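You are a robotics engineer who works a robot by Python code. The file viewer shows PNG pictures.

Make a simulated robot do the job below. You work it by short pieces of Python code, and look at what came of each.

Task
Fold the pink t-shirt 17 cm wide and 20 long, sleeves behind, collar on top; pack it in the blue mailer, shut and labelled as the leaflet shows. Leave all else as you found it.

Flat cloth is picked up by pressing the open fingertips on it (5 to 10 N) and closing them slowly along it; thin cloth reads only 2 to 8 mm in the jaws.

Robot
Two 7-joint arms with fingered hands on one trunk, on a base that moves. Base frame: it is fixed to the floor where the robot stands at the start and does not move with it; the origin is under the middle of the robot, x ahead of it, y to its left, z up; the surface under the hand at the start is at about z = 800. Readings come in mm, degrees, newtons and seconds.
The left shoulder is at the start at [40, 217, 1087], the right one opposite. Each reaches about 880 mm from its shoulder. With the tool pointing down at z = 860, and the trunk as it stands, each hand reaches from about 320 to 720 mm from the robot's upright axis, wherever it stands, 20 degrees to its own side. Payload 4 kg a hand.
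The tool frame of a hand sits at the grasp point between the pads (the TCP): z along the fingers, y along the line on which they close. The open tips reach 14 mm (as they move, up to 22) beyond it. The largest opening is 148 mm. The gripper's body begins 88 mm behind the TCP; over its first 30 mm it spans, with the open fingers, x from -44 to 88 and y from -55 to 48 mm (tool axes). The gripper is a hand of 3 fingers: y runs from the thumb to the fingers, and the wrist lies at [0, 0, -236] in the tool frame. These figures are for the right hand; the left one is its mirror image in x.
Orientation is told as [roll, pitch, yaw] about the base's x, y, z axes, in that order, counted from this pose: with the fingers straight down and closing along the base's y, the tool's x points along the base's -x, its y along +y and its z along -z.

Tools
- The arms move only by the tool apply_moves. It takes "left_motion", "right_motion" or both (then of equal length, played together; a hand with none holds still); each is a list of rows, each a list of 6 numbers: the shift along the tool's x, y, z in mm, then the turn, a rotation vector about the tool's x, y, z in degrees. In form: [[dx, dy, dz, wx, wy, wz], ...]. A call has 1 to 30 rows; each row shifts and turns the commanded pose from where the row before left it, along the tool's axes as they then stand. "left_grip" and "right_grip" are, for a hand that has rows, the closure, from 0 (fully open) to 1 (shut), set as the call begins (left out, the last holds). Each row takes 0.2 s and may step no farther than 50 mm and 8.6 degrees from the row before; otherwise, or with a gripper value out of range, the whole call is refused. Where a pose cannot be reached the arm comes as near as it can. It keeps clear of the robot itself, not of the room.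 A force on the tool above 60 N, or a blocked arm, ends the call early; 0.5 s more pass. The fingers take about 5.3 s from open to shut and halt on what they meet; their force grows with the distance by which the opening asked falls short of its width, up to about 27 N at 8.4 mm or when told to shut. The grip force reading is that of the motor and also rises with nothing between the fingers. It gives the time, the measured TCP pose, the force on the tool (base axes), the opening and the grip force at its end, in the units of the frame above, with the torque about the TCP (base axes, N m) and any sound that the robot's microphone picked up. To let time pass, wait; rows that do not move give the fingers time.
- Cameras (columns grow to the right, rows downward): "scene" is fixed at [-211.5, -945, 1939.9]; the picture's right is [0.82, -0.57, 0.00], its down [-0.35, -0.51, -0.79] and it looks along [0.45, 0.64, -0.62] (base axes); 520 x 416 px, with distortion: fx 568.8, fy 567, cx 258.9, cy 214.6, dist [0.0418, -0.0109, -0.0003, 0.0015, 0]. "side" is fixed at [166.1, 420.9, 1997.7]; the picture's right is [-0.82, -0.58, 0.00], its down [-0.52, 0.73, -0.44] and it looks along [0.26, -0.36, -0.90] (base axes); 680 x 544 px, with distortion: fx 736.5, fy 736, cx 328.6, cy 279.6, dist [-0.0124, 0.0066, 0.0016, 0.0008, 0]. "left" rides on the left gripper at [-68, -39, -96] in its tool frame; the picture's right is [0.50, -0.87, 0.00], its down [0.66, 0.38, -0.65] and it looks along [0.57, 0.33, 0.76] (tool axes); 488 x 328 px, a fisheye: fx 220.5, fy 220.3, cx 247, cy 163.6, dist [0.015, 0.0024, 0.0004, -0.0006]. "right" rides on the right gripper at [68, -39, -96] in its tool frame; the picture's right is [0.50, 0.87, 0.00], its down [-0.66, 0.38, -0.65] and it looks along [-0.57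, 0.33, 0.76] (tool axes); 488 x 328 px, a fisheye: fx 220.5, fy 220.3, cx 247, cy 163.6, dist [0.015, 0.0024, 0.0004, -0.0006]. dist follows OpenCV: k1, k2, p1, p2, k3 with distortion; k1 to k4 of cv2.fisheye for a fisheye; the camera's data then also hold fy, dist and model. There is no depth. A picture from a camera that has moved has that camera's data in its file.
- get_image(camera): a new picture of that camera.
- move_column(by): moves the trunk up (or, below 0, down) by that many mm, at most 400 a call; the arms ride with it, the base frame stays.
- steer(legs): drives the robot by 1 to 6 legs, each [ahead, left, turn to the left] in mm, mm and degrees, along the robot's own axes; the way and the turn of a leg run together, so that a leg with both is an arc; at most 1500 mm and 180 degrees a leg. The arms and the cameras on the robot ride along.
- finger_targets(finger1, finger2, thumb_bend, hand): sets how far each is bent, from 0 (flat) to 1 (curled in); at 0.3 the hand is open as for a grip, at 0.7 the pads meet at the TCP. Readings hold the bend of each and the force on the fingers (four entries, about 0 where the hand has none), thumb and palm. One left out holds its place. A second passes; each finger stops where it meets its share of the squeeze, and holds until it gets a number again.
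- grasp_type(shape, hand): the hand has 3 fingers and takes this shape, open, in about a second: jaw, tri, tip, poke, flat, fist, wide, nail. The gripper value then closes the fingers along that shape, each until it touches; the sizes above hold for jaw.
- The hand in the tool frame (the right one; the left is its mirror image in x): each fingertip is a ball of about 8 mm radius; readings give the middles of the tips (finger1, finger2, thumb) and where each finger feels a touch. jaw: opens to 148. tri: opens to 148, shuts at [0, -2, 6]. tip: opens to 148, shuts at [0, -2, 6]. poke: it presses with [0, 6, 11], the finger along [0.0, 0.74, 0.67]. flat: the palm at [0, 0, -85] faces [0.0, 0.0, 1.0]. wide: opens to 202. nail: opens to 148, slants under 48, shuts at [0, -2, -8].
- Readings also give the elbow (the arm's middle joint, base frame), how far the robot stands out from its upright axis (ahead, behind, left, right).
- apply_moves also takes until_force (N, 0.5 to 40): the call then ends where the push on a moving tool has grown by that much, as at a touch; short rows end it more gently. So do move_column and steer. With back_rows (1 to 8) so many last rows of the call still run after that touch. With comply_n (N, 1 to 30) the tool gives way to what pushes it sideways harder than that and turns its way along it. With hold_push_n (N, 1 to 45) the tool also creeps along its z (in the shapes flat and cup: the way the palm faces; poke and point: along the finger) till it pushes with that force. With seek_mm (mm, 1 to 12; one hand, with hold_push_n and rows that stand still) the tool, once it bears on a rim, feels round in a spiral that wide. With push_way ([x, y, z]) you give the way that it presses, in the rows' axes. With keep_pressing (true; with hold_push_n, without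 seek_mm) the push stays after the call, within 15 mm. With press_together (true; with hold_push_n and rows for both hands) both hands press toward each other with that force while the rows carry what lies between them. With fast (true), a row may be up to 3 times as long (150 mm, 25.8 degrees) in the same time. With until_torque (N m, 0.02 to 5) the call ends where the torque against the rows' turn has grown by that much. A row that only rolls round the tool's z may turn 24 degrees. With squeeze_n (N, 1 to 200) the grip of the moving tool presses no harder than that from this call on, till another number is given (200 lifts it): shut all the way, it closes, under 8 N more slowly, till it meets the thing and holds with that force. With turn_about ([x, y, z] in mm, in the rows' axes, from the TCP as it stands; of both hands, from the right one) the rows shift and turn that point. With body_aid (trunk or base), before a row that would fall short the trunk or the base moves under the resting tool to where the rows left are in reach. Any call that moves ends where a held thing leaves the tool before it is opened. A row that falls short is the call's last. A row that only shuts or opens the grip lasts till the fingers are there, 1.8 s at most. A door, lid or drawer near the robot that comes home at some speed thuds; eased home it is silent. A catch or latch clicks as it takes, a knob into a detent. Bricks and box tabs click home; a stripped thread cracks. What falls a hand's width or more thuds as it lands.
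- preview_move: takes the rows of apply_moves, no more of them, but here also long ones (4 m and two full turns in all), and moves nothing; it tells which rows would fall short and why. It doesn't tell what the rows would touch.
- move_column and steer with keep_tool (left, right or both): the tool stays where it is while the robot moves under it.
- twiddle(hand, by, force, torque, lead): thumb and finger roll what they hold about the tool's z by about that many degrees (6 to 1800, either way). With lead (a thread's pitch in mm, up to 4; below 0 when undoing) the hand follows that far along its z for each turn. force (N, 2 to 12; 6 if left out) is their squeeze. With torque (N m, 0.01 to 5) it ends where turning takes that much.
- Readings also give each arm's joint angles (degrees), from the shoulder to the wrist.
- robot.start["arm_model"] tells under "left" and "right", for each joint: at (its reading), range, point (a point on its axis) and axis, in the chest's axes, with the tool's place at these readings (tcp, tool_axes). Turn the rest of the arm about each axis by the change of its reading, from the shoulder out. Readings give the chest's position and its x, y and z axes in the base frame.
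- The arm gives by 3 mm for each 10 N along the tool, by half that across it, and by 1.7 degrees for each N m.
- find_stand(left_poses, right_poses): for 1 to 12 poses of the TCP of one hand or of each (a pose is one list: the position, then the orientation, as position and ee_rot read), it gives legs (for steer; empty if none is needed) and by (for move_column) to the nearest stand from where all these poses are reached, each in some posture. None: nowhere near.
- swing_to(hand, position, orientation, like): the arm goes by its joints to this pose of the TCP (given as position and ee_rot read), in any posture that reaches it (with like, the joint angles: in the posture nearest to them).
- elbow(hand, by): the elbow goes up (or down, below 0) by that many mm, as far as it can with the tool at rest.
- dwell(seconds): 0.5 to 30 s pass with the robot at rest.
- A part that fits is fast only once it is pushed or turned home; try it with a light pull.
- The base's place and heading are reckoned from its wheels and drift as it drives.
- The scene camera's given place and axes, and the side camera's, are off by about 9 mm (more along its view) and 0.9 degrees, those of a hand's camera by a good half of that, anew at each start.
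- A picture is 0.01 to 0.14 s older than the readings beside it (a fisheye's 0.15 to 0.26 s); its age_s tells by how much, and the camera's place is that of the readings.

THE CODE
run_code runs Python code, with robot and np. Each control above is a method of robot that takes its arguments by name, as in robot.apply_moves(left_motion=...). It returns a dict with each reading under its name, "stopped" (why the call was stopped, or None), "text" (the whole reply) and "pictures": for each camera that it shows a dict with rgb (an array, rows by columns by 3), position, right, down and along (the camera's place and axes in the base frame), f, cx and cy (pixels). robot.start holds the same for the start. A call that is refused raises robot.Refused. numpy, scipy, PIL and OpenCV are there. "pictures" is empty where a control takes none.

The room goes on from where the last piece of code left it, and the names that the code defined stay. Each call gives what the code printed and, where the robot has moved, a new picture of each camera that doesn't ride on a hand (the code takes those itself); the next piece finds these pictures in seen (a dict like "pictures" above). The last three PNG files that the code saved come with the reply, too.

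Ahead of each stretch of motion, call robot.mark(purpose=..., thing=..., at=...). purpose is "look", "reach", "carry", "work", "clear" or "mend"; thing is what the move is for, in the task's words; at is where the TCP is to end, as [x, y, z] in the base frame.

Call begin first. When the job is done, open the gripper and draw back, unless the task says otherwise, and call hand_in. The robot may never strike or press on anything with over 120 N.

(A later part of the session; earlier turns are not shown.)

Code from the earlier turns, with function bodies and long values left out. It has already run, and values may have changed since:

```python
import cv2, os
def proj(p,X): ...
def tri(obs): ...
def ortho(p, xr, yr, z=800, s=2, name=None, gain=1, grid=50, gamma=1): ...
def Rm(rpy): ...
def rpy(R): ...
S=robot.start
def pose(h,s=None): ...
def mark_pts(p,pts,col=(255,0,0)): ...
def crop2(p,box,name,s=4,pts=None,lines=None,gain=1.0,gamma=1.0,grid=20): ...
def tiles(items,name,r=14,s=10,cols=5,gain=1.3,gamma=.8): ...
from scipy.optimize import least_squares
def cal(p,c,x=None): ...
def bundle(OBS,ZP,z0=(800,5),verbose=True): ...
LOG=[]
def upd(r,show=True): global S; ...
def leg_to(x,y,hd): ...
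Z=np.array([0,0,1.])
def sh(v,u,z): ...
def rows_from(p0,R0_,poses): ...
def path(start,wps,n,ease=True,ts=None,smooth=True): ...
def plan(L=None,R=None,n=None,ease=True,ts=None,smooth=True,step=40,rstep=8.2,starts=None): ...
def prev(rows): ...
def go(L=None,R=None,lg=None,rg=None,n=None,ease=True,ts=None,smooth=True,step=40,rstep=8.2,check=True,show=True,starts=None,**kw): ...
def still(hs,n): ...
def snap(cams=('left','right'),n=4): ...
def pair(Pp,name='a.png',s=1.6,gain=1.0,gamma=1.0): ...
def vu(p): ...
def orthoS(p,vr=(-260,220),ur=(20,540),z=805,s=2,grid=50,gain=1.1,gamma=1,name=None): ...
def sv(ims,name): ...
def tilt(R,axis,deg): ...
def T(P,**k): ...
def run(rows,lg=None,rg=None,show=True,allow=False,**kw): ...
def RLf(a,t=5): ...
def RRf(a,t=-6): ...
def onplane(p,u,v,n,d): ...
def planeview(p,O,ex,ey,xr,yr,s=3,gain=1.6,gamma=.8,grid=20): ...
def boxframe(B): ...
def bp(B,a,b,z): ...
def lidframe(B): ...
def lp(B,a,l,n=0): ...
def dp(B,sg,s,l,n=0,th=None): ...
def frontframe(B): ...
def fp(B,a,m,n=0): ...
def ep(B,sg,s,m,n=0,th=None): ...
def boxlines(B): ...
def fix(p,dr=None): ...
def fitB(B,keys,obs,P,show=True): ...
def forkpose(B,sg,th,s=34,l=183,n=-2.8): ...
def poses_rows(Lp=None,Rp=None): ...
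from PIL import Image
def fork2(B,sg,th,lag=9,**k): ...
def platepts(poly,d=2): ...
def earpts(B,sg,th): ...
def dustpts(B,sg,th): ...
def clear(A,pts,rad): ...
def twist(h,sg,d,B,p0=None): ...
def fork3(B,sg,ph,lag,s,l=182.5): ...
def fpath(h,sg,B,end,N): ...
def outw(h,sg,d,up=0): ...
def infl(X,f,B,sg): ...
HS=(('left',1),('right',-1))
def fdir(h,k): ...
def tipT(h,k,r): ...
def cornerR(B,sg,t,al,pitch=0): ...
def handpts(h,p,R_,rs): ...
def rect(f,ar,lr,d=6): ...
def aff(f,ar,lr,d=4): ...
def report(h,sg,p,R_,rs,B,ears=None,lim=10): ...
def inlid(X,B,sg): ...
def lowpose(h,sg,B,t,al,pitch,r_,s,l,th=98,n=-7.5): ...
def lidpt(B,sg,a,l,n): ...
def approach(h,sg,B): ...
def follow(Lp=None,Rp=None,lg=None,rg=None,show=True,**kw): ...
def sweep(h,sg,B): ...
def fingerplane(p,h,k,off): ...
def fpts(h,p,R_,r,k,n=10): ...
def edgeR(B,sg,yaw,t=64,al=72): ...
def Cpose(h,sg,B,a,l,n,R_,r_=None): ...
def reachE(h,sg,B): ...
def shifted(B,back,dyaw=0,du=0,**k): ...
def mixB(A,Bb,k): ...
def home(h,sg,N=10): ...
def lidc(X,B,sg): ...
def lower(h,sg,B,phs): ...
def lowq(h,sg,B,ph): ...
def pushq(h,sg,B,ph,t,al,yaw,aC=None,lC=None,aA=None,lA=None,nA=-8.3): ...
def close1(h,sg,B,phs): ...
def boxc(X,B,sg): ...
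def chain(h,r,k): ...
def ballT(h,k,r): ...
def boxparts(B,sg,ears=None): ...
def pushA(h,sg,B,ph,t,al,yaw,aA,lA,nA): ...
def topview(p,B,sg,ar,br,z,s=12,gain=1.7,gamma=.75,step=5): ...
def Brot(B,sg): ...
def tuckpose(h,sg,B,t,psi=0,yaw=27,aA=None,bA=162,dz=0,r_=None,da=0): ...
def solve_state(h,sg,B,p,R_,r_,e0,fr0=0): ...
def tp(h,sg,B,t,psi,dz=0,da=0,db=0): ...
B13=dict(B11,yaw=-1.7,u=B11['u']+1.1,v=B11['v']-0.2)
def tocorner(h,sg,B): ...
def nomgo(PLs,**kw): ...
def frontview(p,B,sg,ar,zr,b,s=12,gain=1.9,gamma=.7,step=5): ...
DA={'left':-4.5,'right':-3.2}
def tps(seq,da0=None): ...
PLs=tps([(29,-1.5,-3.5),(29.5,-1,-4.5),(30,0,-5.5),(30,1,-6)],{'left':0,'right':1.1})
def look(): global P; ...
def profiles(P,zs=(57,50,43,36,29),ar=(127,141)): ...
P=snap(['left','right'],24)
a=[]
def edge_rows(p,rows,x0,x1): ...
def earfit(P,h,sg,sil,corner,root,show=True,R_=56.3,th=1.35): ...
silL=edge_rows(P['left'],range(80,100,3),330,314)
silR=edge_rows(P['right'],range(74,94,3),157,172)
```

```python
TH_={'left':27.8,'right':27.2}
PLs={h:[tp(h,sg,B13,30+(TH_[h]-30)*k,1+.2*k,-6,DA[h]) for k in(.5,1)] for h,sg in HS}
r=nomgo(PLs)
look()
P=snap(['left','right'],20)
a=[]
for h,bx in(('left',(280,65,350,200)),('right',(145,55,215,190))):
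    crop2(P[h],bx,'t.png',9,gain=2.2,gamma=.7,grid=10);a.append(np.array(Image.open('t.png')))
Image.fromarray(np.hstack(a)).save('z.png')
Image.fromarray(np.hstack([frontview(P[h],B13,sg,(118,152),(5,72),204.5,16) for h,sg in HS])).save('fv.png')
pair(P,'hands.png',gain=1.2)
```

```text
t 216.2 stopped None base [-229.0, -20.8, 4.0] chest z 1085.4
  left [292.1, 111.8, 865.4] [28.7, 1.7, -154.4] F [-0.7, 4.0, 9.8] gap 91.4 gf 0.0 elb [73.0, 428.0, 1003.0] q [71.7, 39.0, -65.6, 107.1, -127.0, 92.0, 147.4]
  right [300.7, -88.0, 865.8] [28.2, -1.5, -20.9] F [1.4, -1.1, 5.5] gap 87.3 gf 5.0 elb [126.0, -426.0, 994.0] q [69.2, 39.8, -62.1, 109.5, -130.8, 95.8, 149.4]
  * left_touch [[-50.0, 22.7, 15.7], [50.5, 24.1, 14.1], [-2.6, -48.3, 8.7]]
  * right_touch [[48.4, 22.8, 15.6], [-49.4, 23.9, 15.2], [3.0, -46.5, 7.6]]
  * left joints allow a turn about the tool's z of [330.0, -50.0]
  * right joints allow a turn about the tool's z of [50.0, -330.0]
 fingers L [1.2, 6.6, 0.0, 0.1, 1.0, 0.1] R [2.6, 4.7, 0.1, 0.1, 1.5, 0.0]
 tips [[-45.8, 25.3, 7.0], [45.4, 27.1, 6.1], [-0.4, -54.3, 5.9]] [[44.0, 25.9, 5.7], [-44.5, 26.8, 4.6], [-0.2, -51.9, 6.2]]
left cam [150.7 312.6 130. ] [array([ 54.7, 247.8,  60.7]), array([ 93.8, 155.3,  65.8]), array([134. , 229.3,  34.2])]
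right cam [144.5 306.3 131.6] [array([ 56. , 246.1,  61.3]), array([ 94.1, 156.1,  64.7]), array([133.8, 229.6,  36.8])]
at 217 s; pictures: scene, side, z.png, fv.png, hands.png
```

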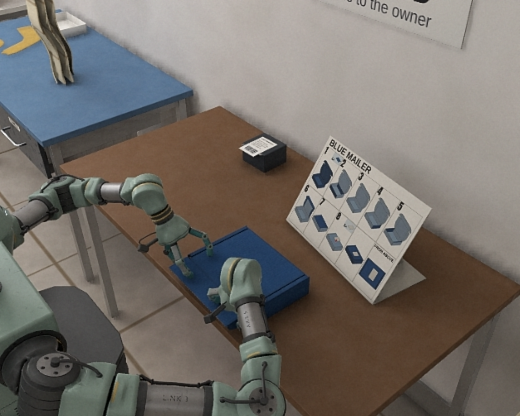

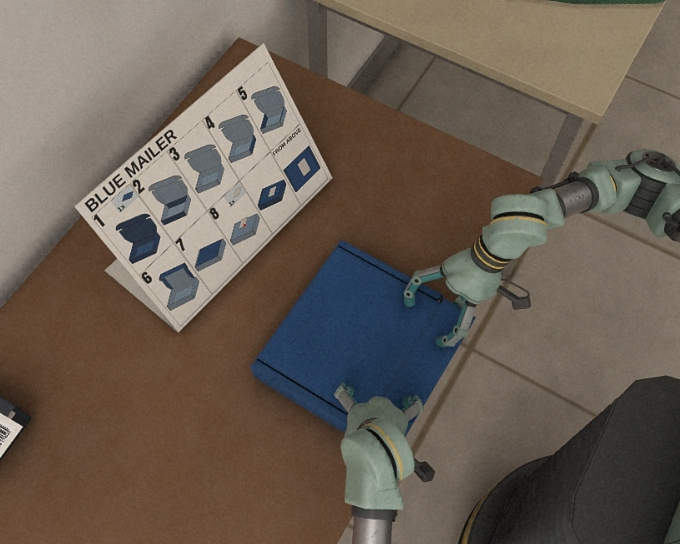

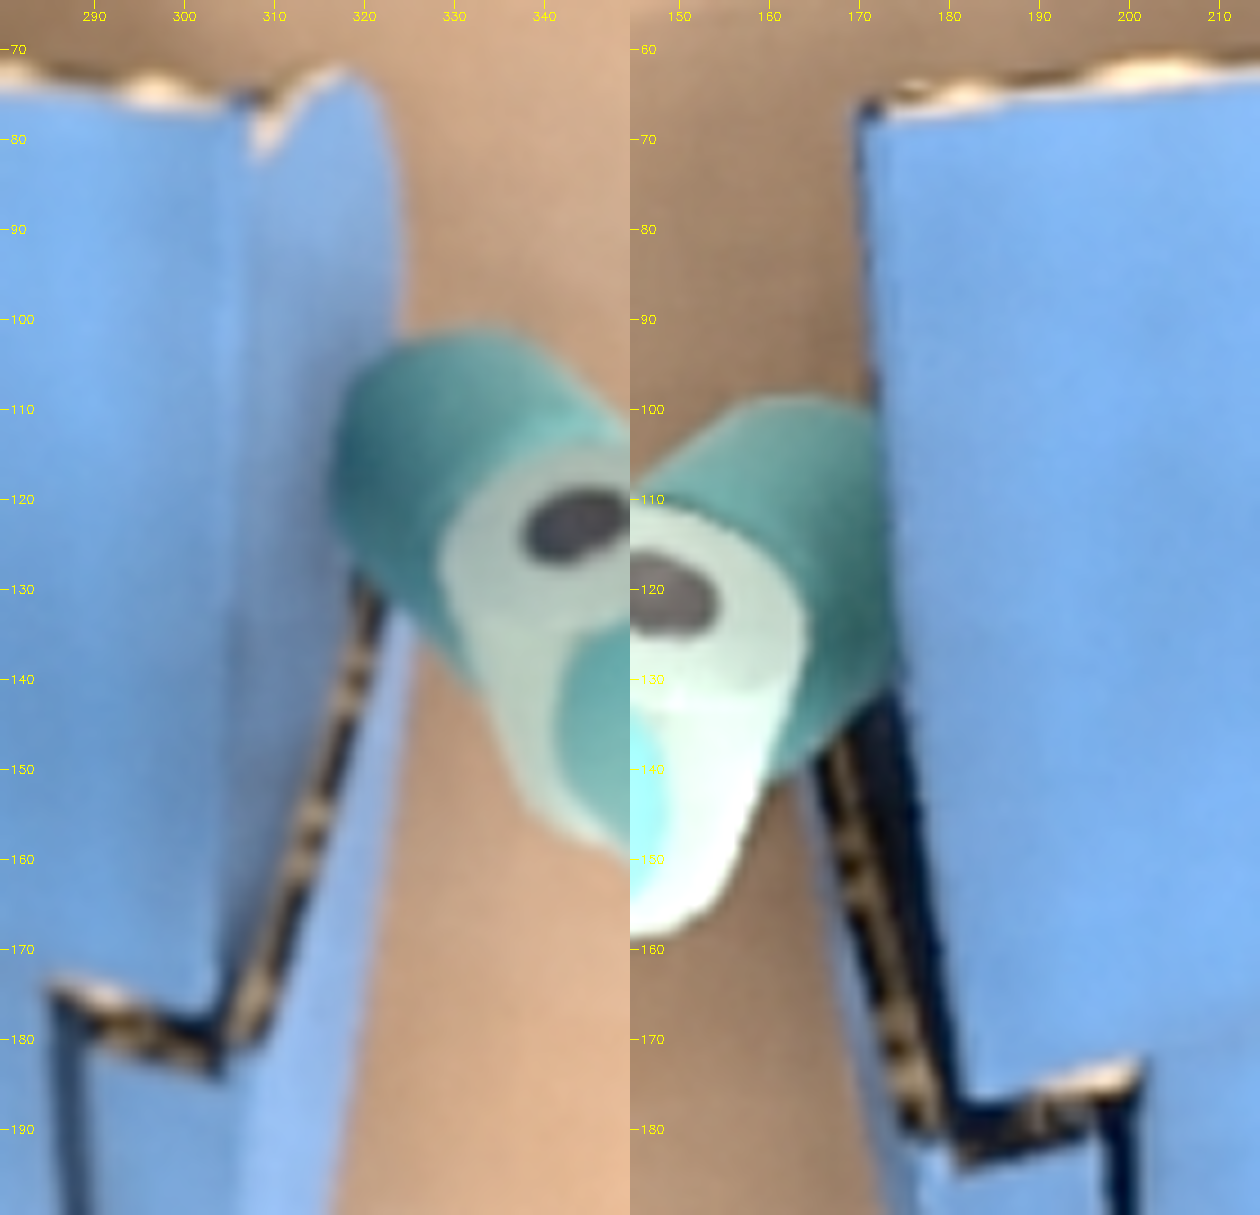

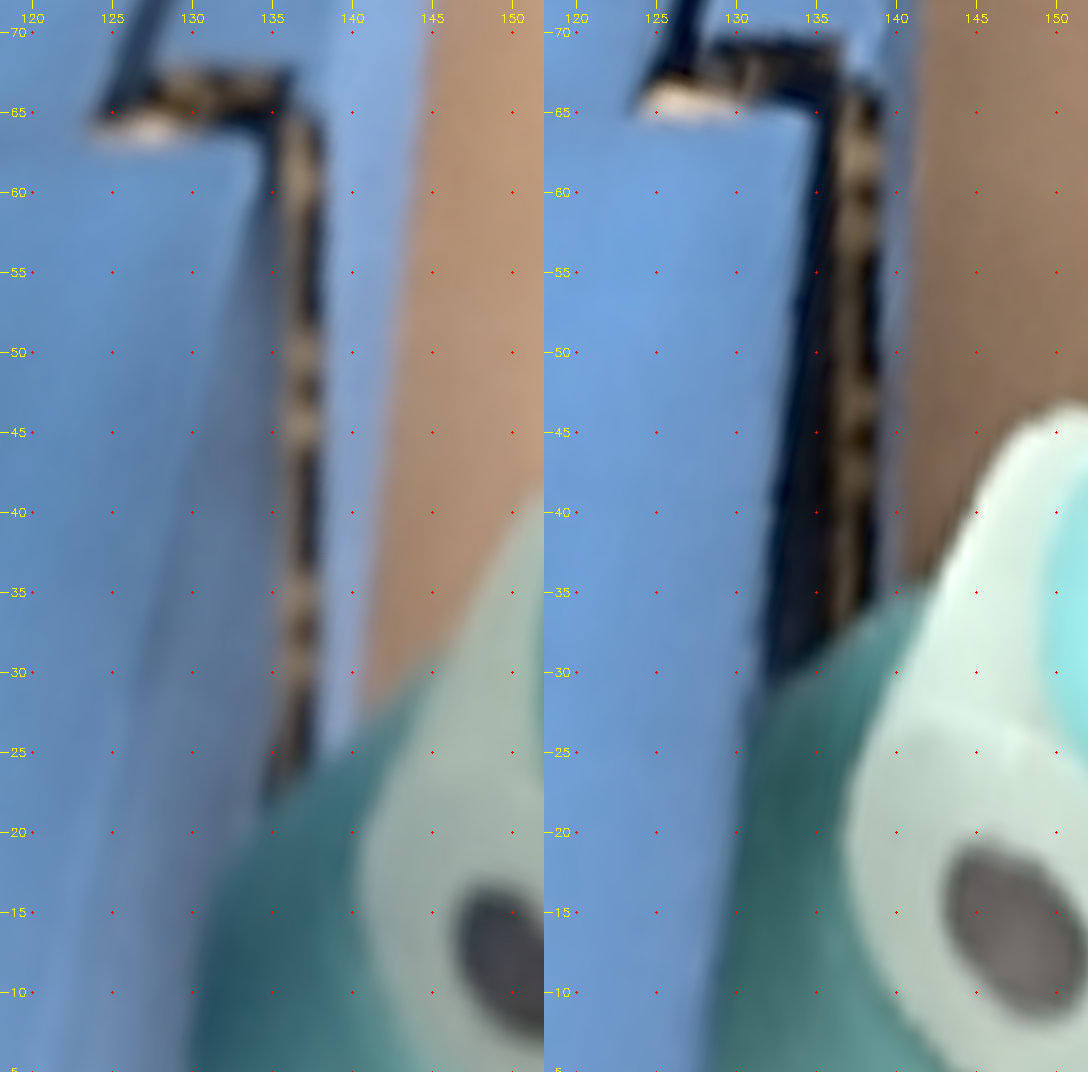

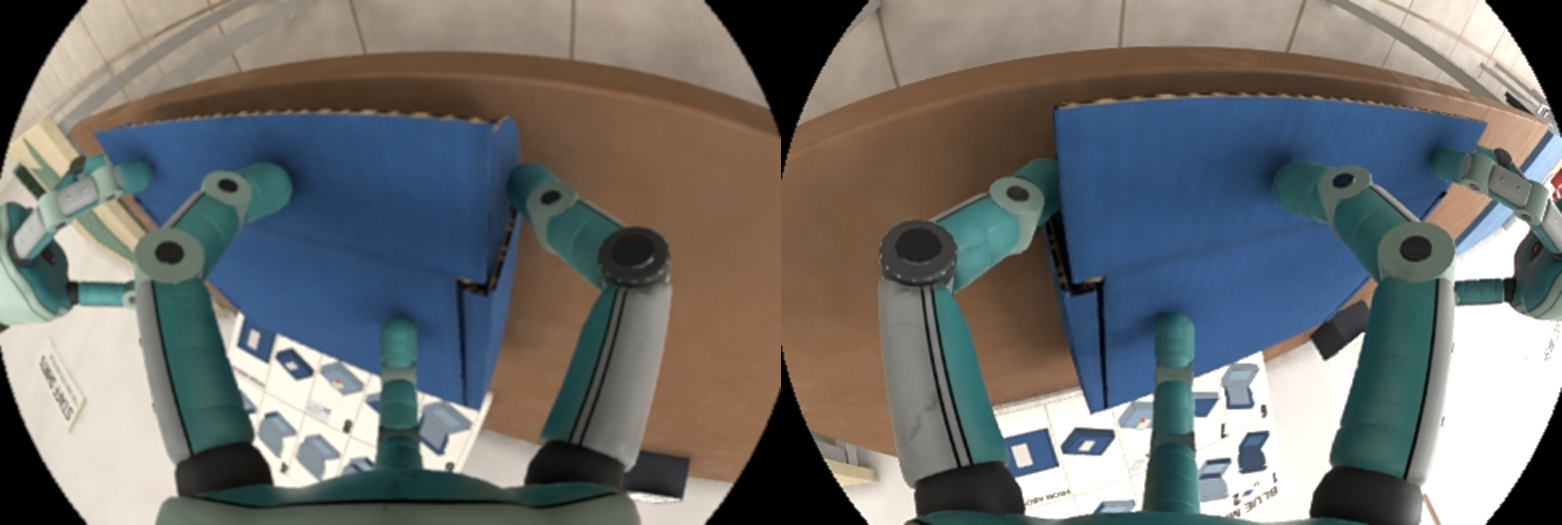

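```python
print([ (l['t'],l['left_bend'],l['right_bend'],l['left_finger_gap'],l['right_finger_gap'],l['right_grasp_force']) for l in LOG[-6:]])
robot.mark(purpose='mend',thing='right ear of the blue mailer',at=[float(x) for x in pose('right')[0]])
r=upd(robot.finger_targets(finger1=0.457,finger2=0.457,thumb_bend=0.457,hand='right'))
print(r['text'])
```

```text
[(206.5, [0.46, 0.45, 0.46], [0.57, 0.56, 0.56], 90.7, 50.7, 0.0), (207.6, [0.46, 0.45, 0.46], [0.57, 0.56, 0.56], 90.7, 50.3, 0.1), (211.1, [0.46, 0.46, 0.46], [0.46, 0.46, 0.46], 90.3, 89.5, 0.1), (213.5, [0.46, 0.46, 0.46], [0.46, 0.46, 0.46], 89.9, 89.9, 0.0), (215.2, [0.46, 0.45, 0.46], [0.46, 0.45, 0.46], 90.3, 89.5, 0.0), (216.2, [0.45, 0.45, 0.45], [0.47, 0.46, 0.46], 91.4, 87.3, 5.0)]
t 218.3 stopped None base [-229.0, -20.8, 3.9] chest z 1085.4
  left [292.3, 111.9, 865.7] [28.8, 2.0, -154.4] F [-0.2, 3.5, 9.8] gap 89.5 gf 0.2 elb [73.0, 428.0, 1003.0] q [71.7, 39.1, -65.7, 107.3, -127.3, 91.9, 147.6]
  right [299.4, -86.4, 865.0] [28.1, -1.0, -20.6] F [-0.8, 0.5, 5.7] gap 65.9 gf 4.2 elb [126.0, -425.0, 993.0] q [69.2, 39.5, -62.1, 109.1, -130.4, 96.0, 149.1]
  * left_mean force [-0.64, 4.06, 10.36]
  * left_touch [None, [50.4, 24.1, 15.0], [-3.2, -47.3, 9.3]]
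  * right_mean force [-0.12, -0.05, 3.78]
  * right_touch [[44.3, 21.9, 14.8], [-55.8, 26.1, 14.8], [2.6, -37.3, 6.0]]
t: 218.3
left_position: [292.3, 111.9, 865.7]
left_ee_rot: [28.8, 2.0, -154.4]
left_ft_force: [-0.2, 3.5, 9.8]
left_mean force: [-0.64, 4.06, 10.36]
left_torque: [0.12, -0.38, 0.09]
left_finger_gap: 89.5
left_grasp_force: 0.2
left_shape: jaw
left_bend: [0.47, 0.46, 0.46]
left_finger forces: [0.0, 8.2, 0.0, 0.0, 1.0, 0.0]
left_fingertips: [[-43.7, 26.3, 6.1], [46.4, 26.9, 6.2], [0.2, -53.3, 6.0]]
left_touch: [-, [50.4, 24.1, 15.0], [-3.2, -47.3, 9.3]]
left_joint angles: [71.7, 39.1, -65.7, 107.3, -127.3, 91.9, 147.6]
left_elbow: [73.0, 428.0, 1003.0]
right_position: [299.4, -86.4, 865.0]
right_ee_rot: [28.1, -1.0, -20.6]
right_ft_force: [-0.8, 0.5, 5.7]
right_mean force: [-0.12, -0.05, 3.78]
right_torque: [0.17, 0.01, 0.07]
right_finger_gap: 65.9
right_grasp_force: 4.2
right_shape: fingers
right_bend: [0.48, 0.43, 0.51]
right_finger forces: [4.7, 2.3, 0.0, 0.0, 1.3, 0.0]
right_fingertips: [[41.9, 26.4, 6.1], [-51.8, 29.5, 4.4], [-0.4, -44.0, 6.1]]
right_touch: [[44.3, 21.9, 14.8], [-55.8, 26.1, 14.8], [2.6, -37.3, 6.0]]
right_joint angles: [69.2, 39.5, -62.1, 109.1, -130.4, 96.0, 149.1]
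right_elbow: [126.0, -425.0, 993.0]
trunk travel left (down, up): [-256.0, 250.0]
robot x, y, heading: [-229.0, -20.8, 3.9]
stands out: [600.0, 280.0, 500.0, 500.0]
chest position: [-223.5, -18.6, 1085.4]
chest axes: [[0.9976, 0.0688, -0.0028], [-0.0688, 0.9976, -0.0005], [0.0028, 0.0007, 1.0]]
at 218 s; pictures: scene, side
```

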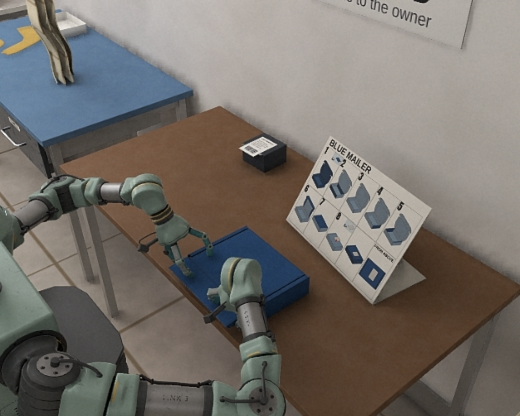

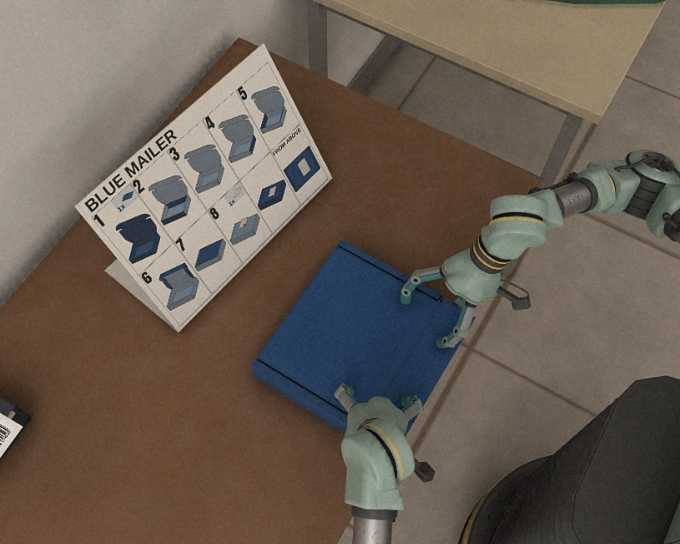

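```python
r=upd(robot.dwell(seconds=0.5),False)
for h,sg in HS: print(h,S[h+'_bend'],S[h+'_fingertips'],S[h+'_finger forces'],S[h+'_finger_gap'],S[h+'_grasp_force'],S[h+'_position'],S[h+'_ee_rot'],S.get(h+'_touch'))
look()
```

```text
left [0.46, 0.46, 0.45] [[-44.8, 25.9, 6.1], [46.4, 26.9, 6.2], [0.4, -53.1, 4.5]] [0.3, 7.8, 0.0, 0.0, 1.2, 0.1] 88.4 0.0 [292.5, 111.8, 865.5] [28.8, 2.1, -154.4] [[-49.4, 22.4, 14.9], [50.5, 24.2, 14.4], [-3.2, -47.2, 8.0]]
right [0.48, 0.43, 0.5] [[41.2, 25.1, 5.5], [-51.0, 29.0, 5.7], [-0.4, -44.0, 6.1]] [4.6, 2.5, 0.0, 0.0, 1.3, 0.0] 65.9 4.3 [299.5, -86.6, 865.2] [28.2, -1.0, -20.6] [[44.2, 22.2, 15.5], [-56.0, 25.9, 14.1], [3.1, -37.7, 6.3]]
left cam [150.6 312.3 129.7] [array([ 55.6, 247.1,  61.1]), array([ 93.6, 154.8,  66.1]), array([133.2, 229. ,  35.4])]
right cam [143.8 306.5 131. ] [array([ 56.9, 243.9,  61. ]), array([ 93.7, 150.7,  65.7]), array([125.7, 228.1,  41.5])]
at 219 s; pictures: scene, side, hands.png, fv.png
```

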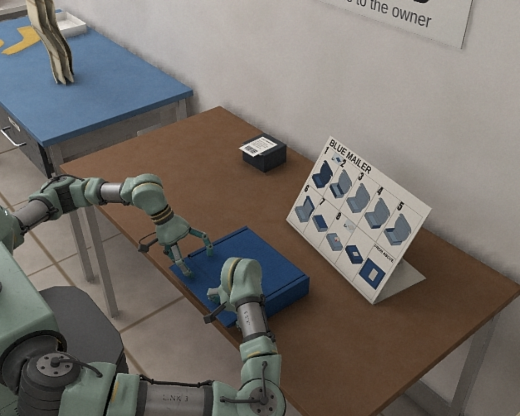

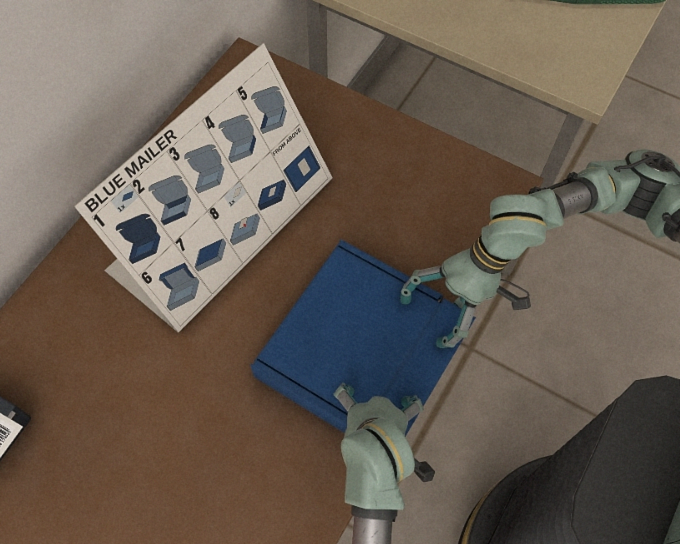

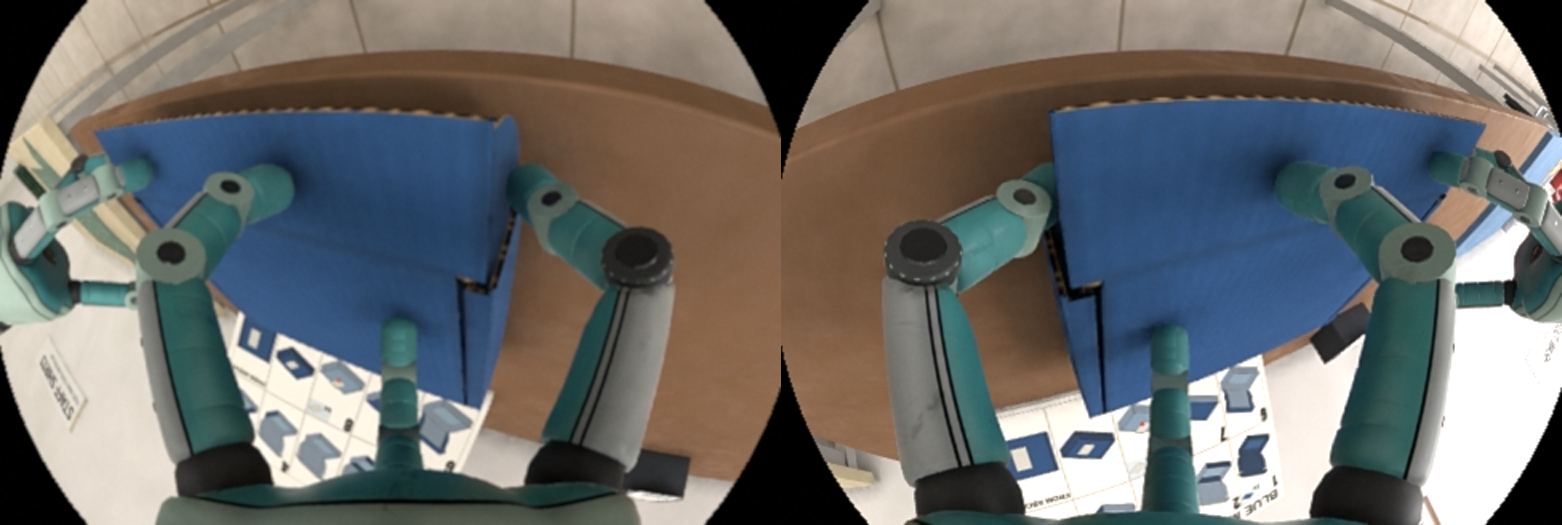

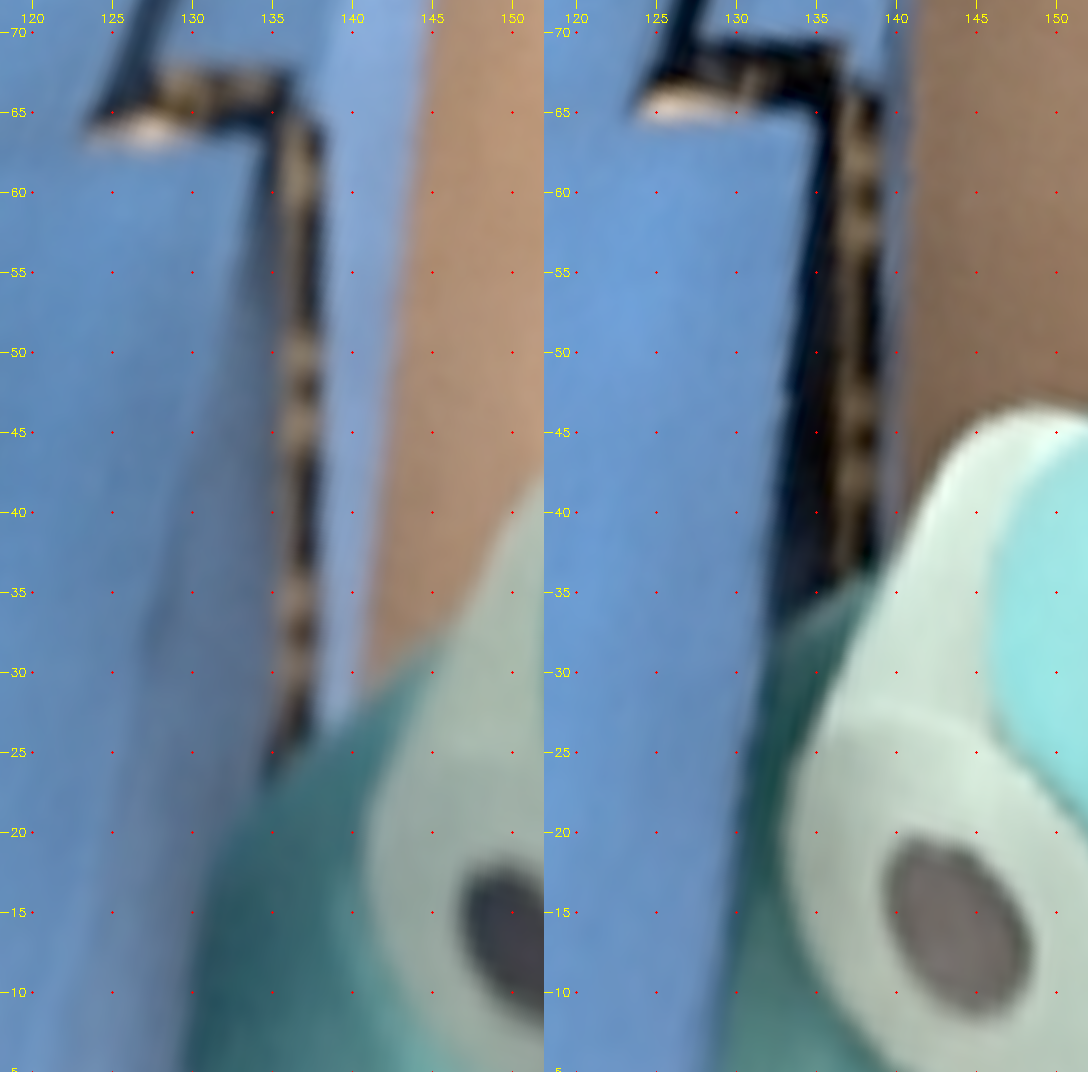

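```python
r=upd(robot.finger_targets(thumb_bend=0.457,hand='right'),False)
def st():
    for h,sg in HS: print(h,S[h+'_bend'],S[h+'_fingertips'],S[h+'_finger forces'],S[h+'_finger_gap'],S[h+'_grasp_force'],S[h+'_position'],S[h+'_ee_rot'],S[h+'_ft_force'])
st()
def look(n=16):
    global P
    P=snap(['left','right'],n)
    a=[]
    for h,bx in(('left',(280,60,350,195)),('right',(145,55,215,190))):
        crop2(P[h],bx,'z.png',9,gain=2.2,gamma=.7,grid=10);a.append(np.array(Image.open('z.png')))
    Image.fromarray(np.hstack(a)).save('z.png')
    Image.fromarray(np.hstack([frontview(P[h],B13,sg,(118,152),(5,72),204.5,16) for h,sg in HS])).save('fv.png')
    pair(P,'hands.png',gain=1.2)
    for h,sg in HS: print(h,'cam',np.round(boxc(P[h]['position'],B13,sg),1),[np.round(boxc(pose(h)[0]+pose(h)[1]@np.array(t),B13,sg),1) for t in (S.get(h+'_touch') or []) if t])
look()
```

```text
left [0.46, 0.46, 0.46] [[-46.0, 27.8, 6.0], [46.4, 26.9, 6.2], [0.1, -52.7, 5.7]] [0.4, 7.7, 0.0, 0.1, 1.1, 0.0] 90.7 0.0 [292.3, 111.6, 865.9] [28.7, 2.0, -154.3] [0.0, 3.3, 10.3]
right [0.45, 0.43, 0.53] [[46.5, 27.8, 6.3], [-51.0, 29.0, 5.7], [0.1, -39.7, 6.6]] [2.3, 3.3, 0.0, 0.1, 1.2, 0.0] 67.3 3.1 [299.6, -87.4, 864.5] [28.1, -1.4, -20.8] [-1.2, -0.4, 4.7]
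left cam [150.6 312.3 130.1] [array([ 54.2, 247.6,  61.6]), array([ 94.1, 155.3,  65.7]), array([132.3, 228.6,  35.5])]
right cam [144.3 306.4 130.6] [array([ 53.1, 248.2,  62.5]), array([ 94.1, 150.6,  65.5]), array([125. , 225.8,  43.6])]
at 221 s; pictures: scene, side, z.png, fv.png, hands.png
```

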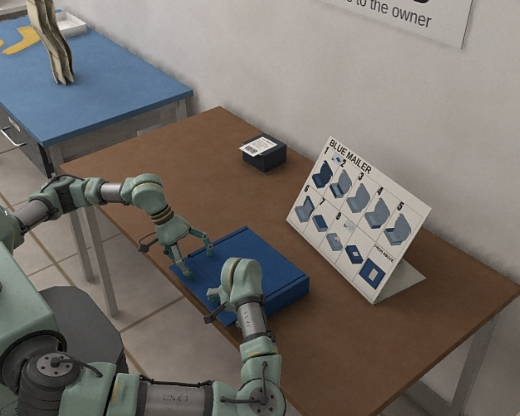

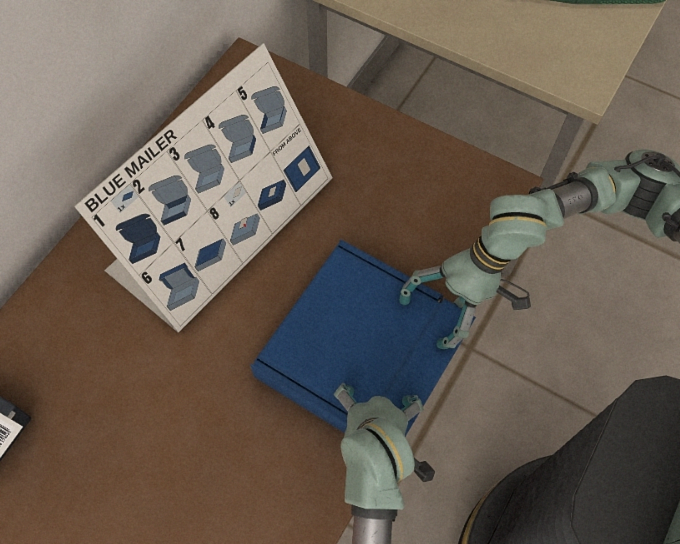

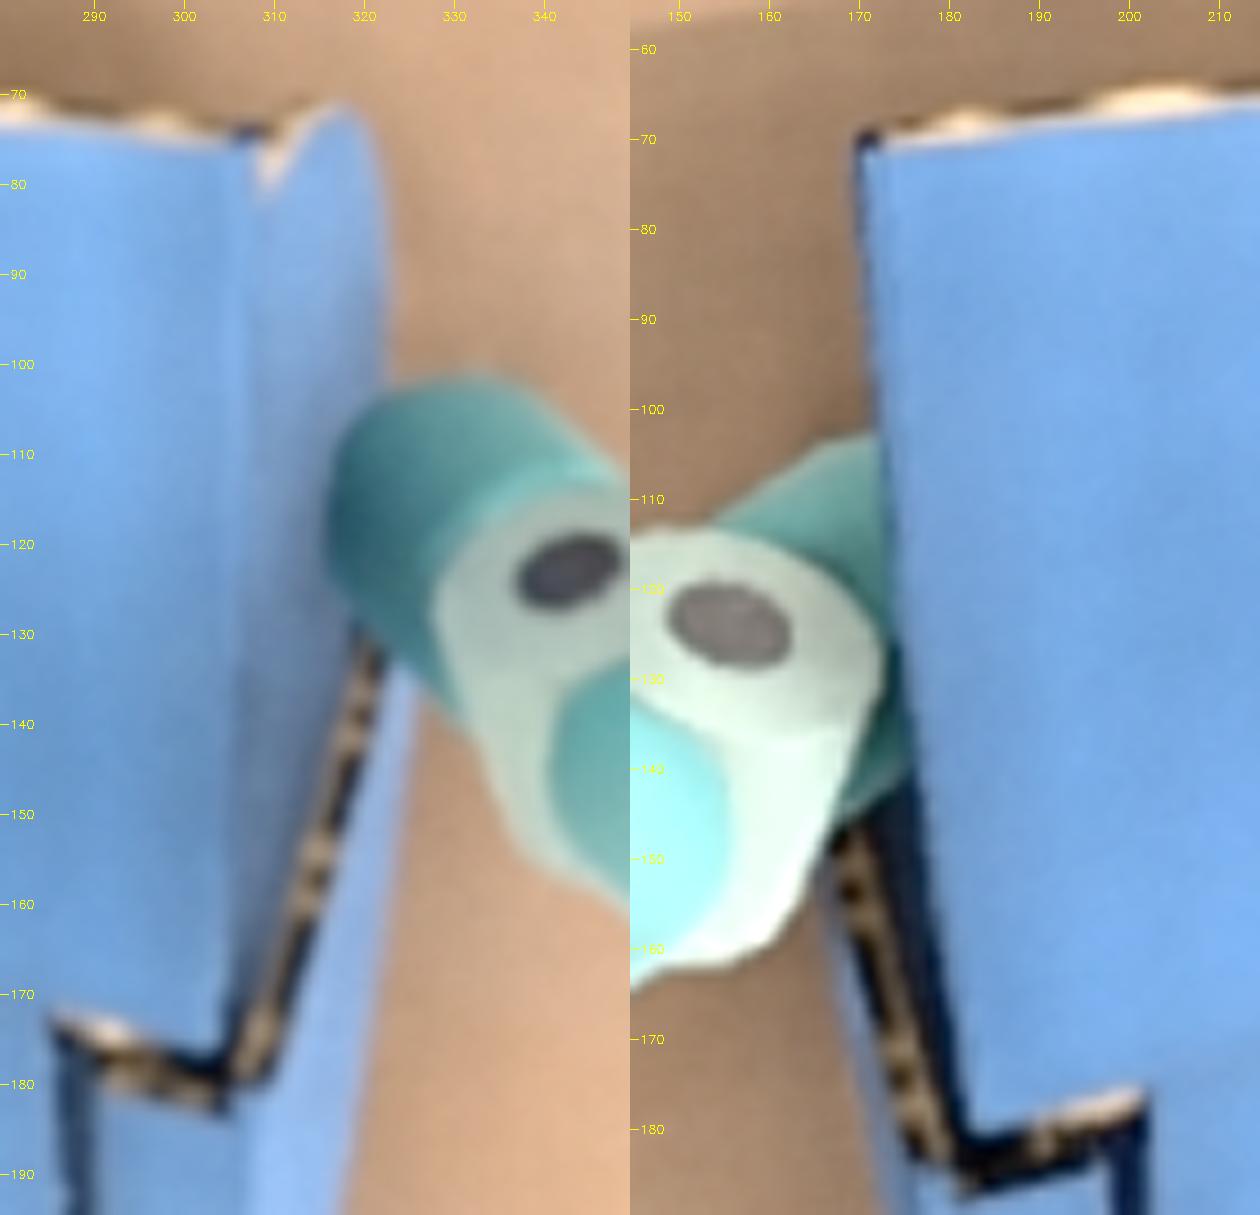

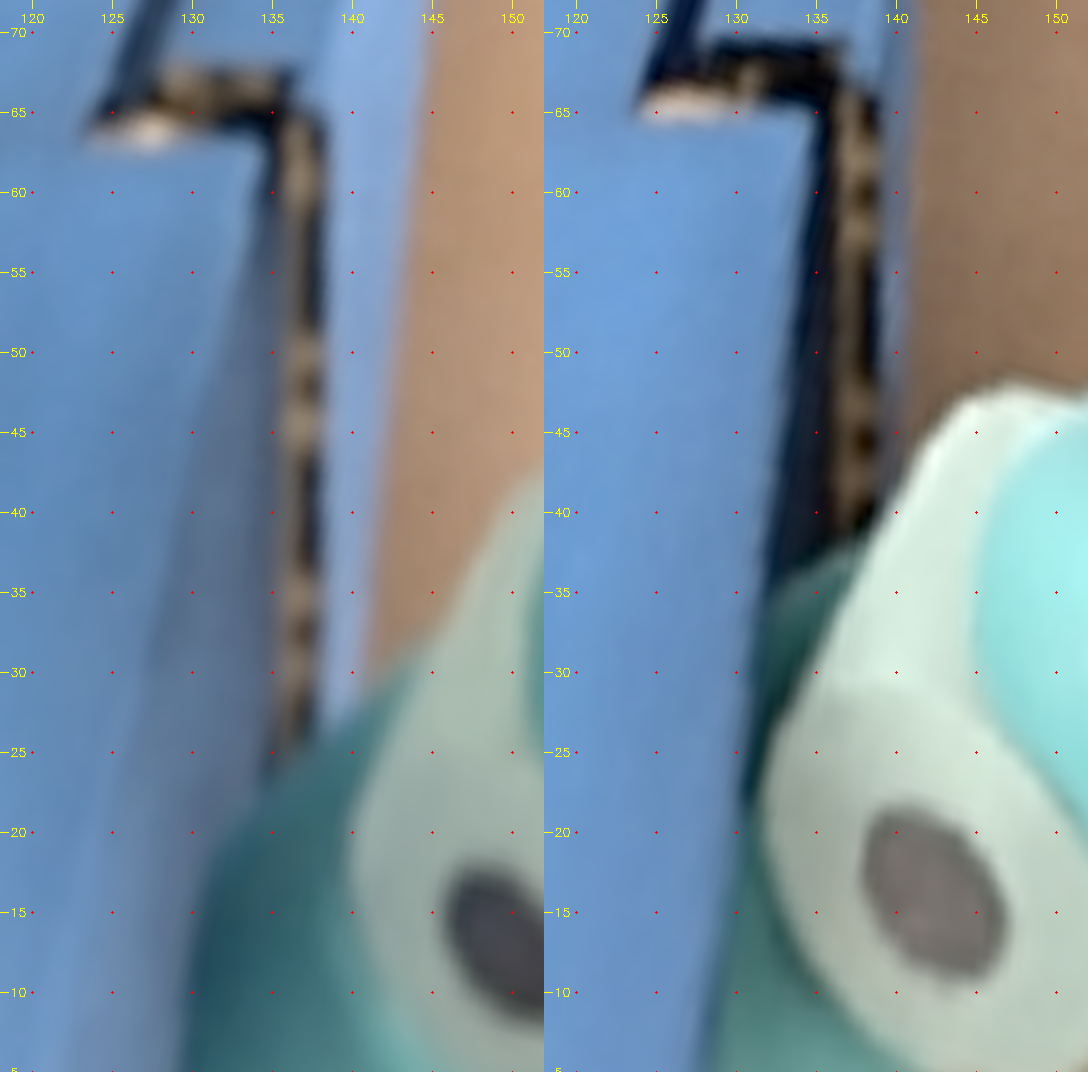

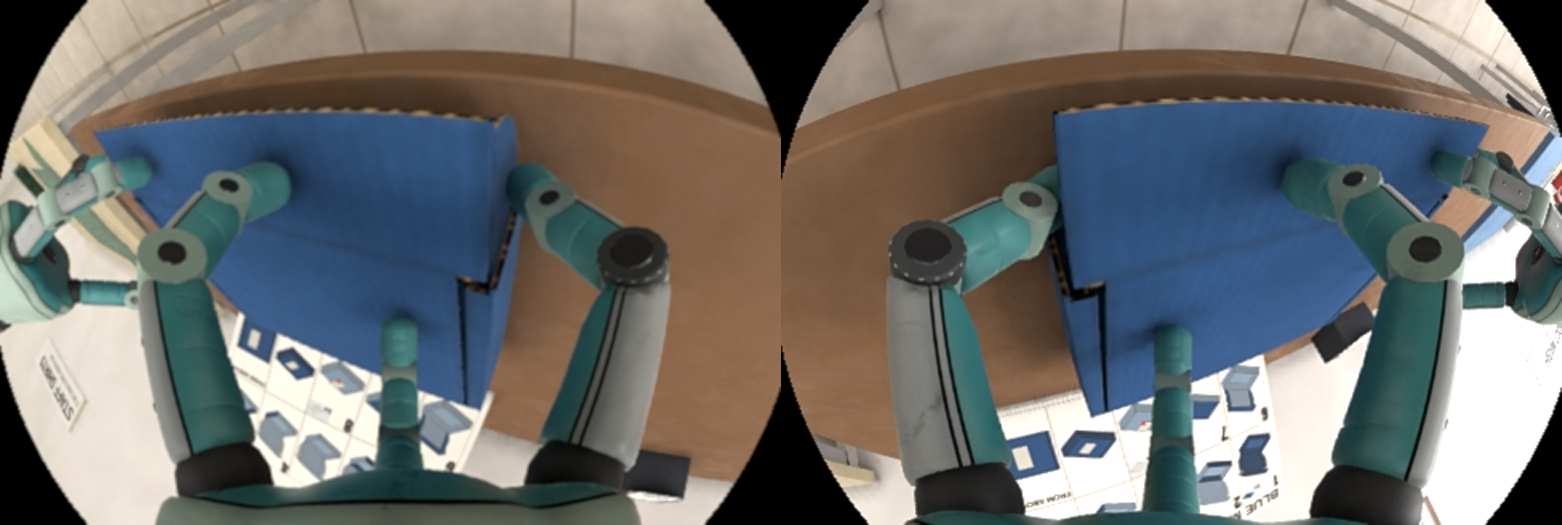

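```python
r=upd(robot.apply_moves(right_motion=[[0]*6]*2,right_grip=0.385),False);print(r['stopped'],S['right_shape'])
st();look()
```

```text
None jaw
left [0.46, 0.46, 0.46] [[-46.0, 27.8, 6.0], [45.8, 26.4, 5.8], [0.1, -52.7, 5.7]] [0.0, 7.9, 0.1, 0.0, 1.0, 0.0] 89.9 0.2 [292.7, 111.5, 865.6] [28.7, 2.1, -154.3] [0.2, 3.2, 10.4]
right [0.44, 0.39, 0.48] [[46.9, 29.9, 5.3], [-54.9, 34.2, 6.4], [-0.6, -47.2, 5.8]] [1.6, 0.8, 0.1, 0.0, 0.9, 0.1] 92.1 0.0 [300.2, -87.8, 863.1] [27.8, -1.0, -20.8] [0.7, -0.9, 2.3]
left cam [150.3 312.1 130. ] [array([ 94.2, 155.4,  65. ]), array([132.7, 228.9,  35.2])]
right cam [144.4 305.7 129.5] [array([ 53.6, 249. ,  61.5]), array([ 92.6, 143.9,  64.6]), array([129.9, 228. ,  37.8])]
at 222 s; pictures: scene, side, z.png, fv.png, hands.png
```

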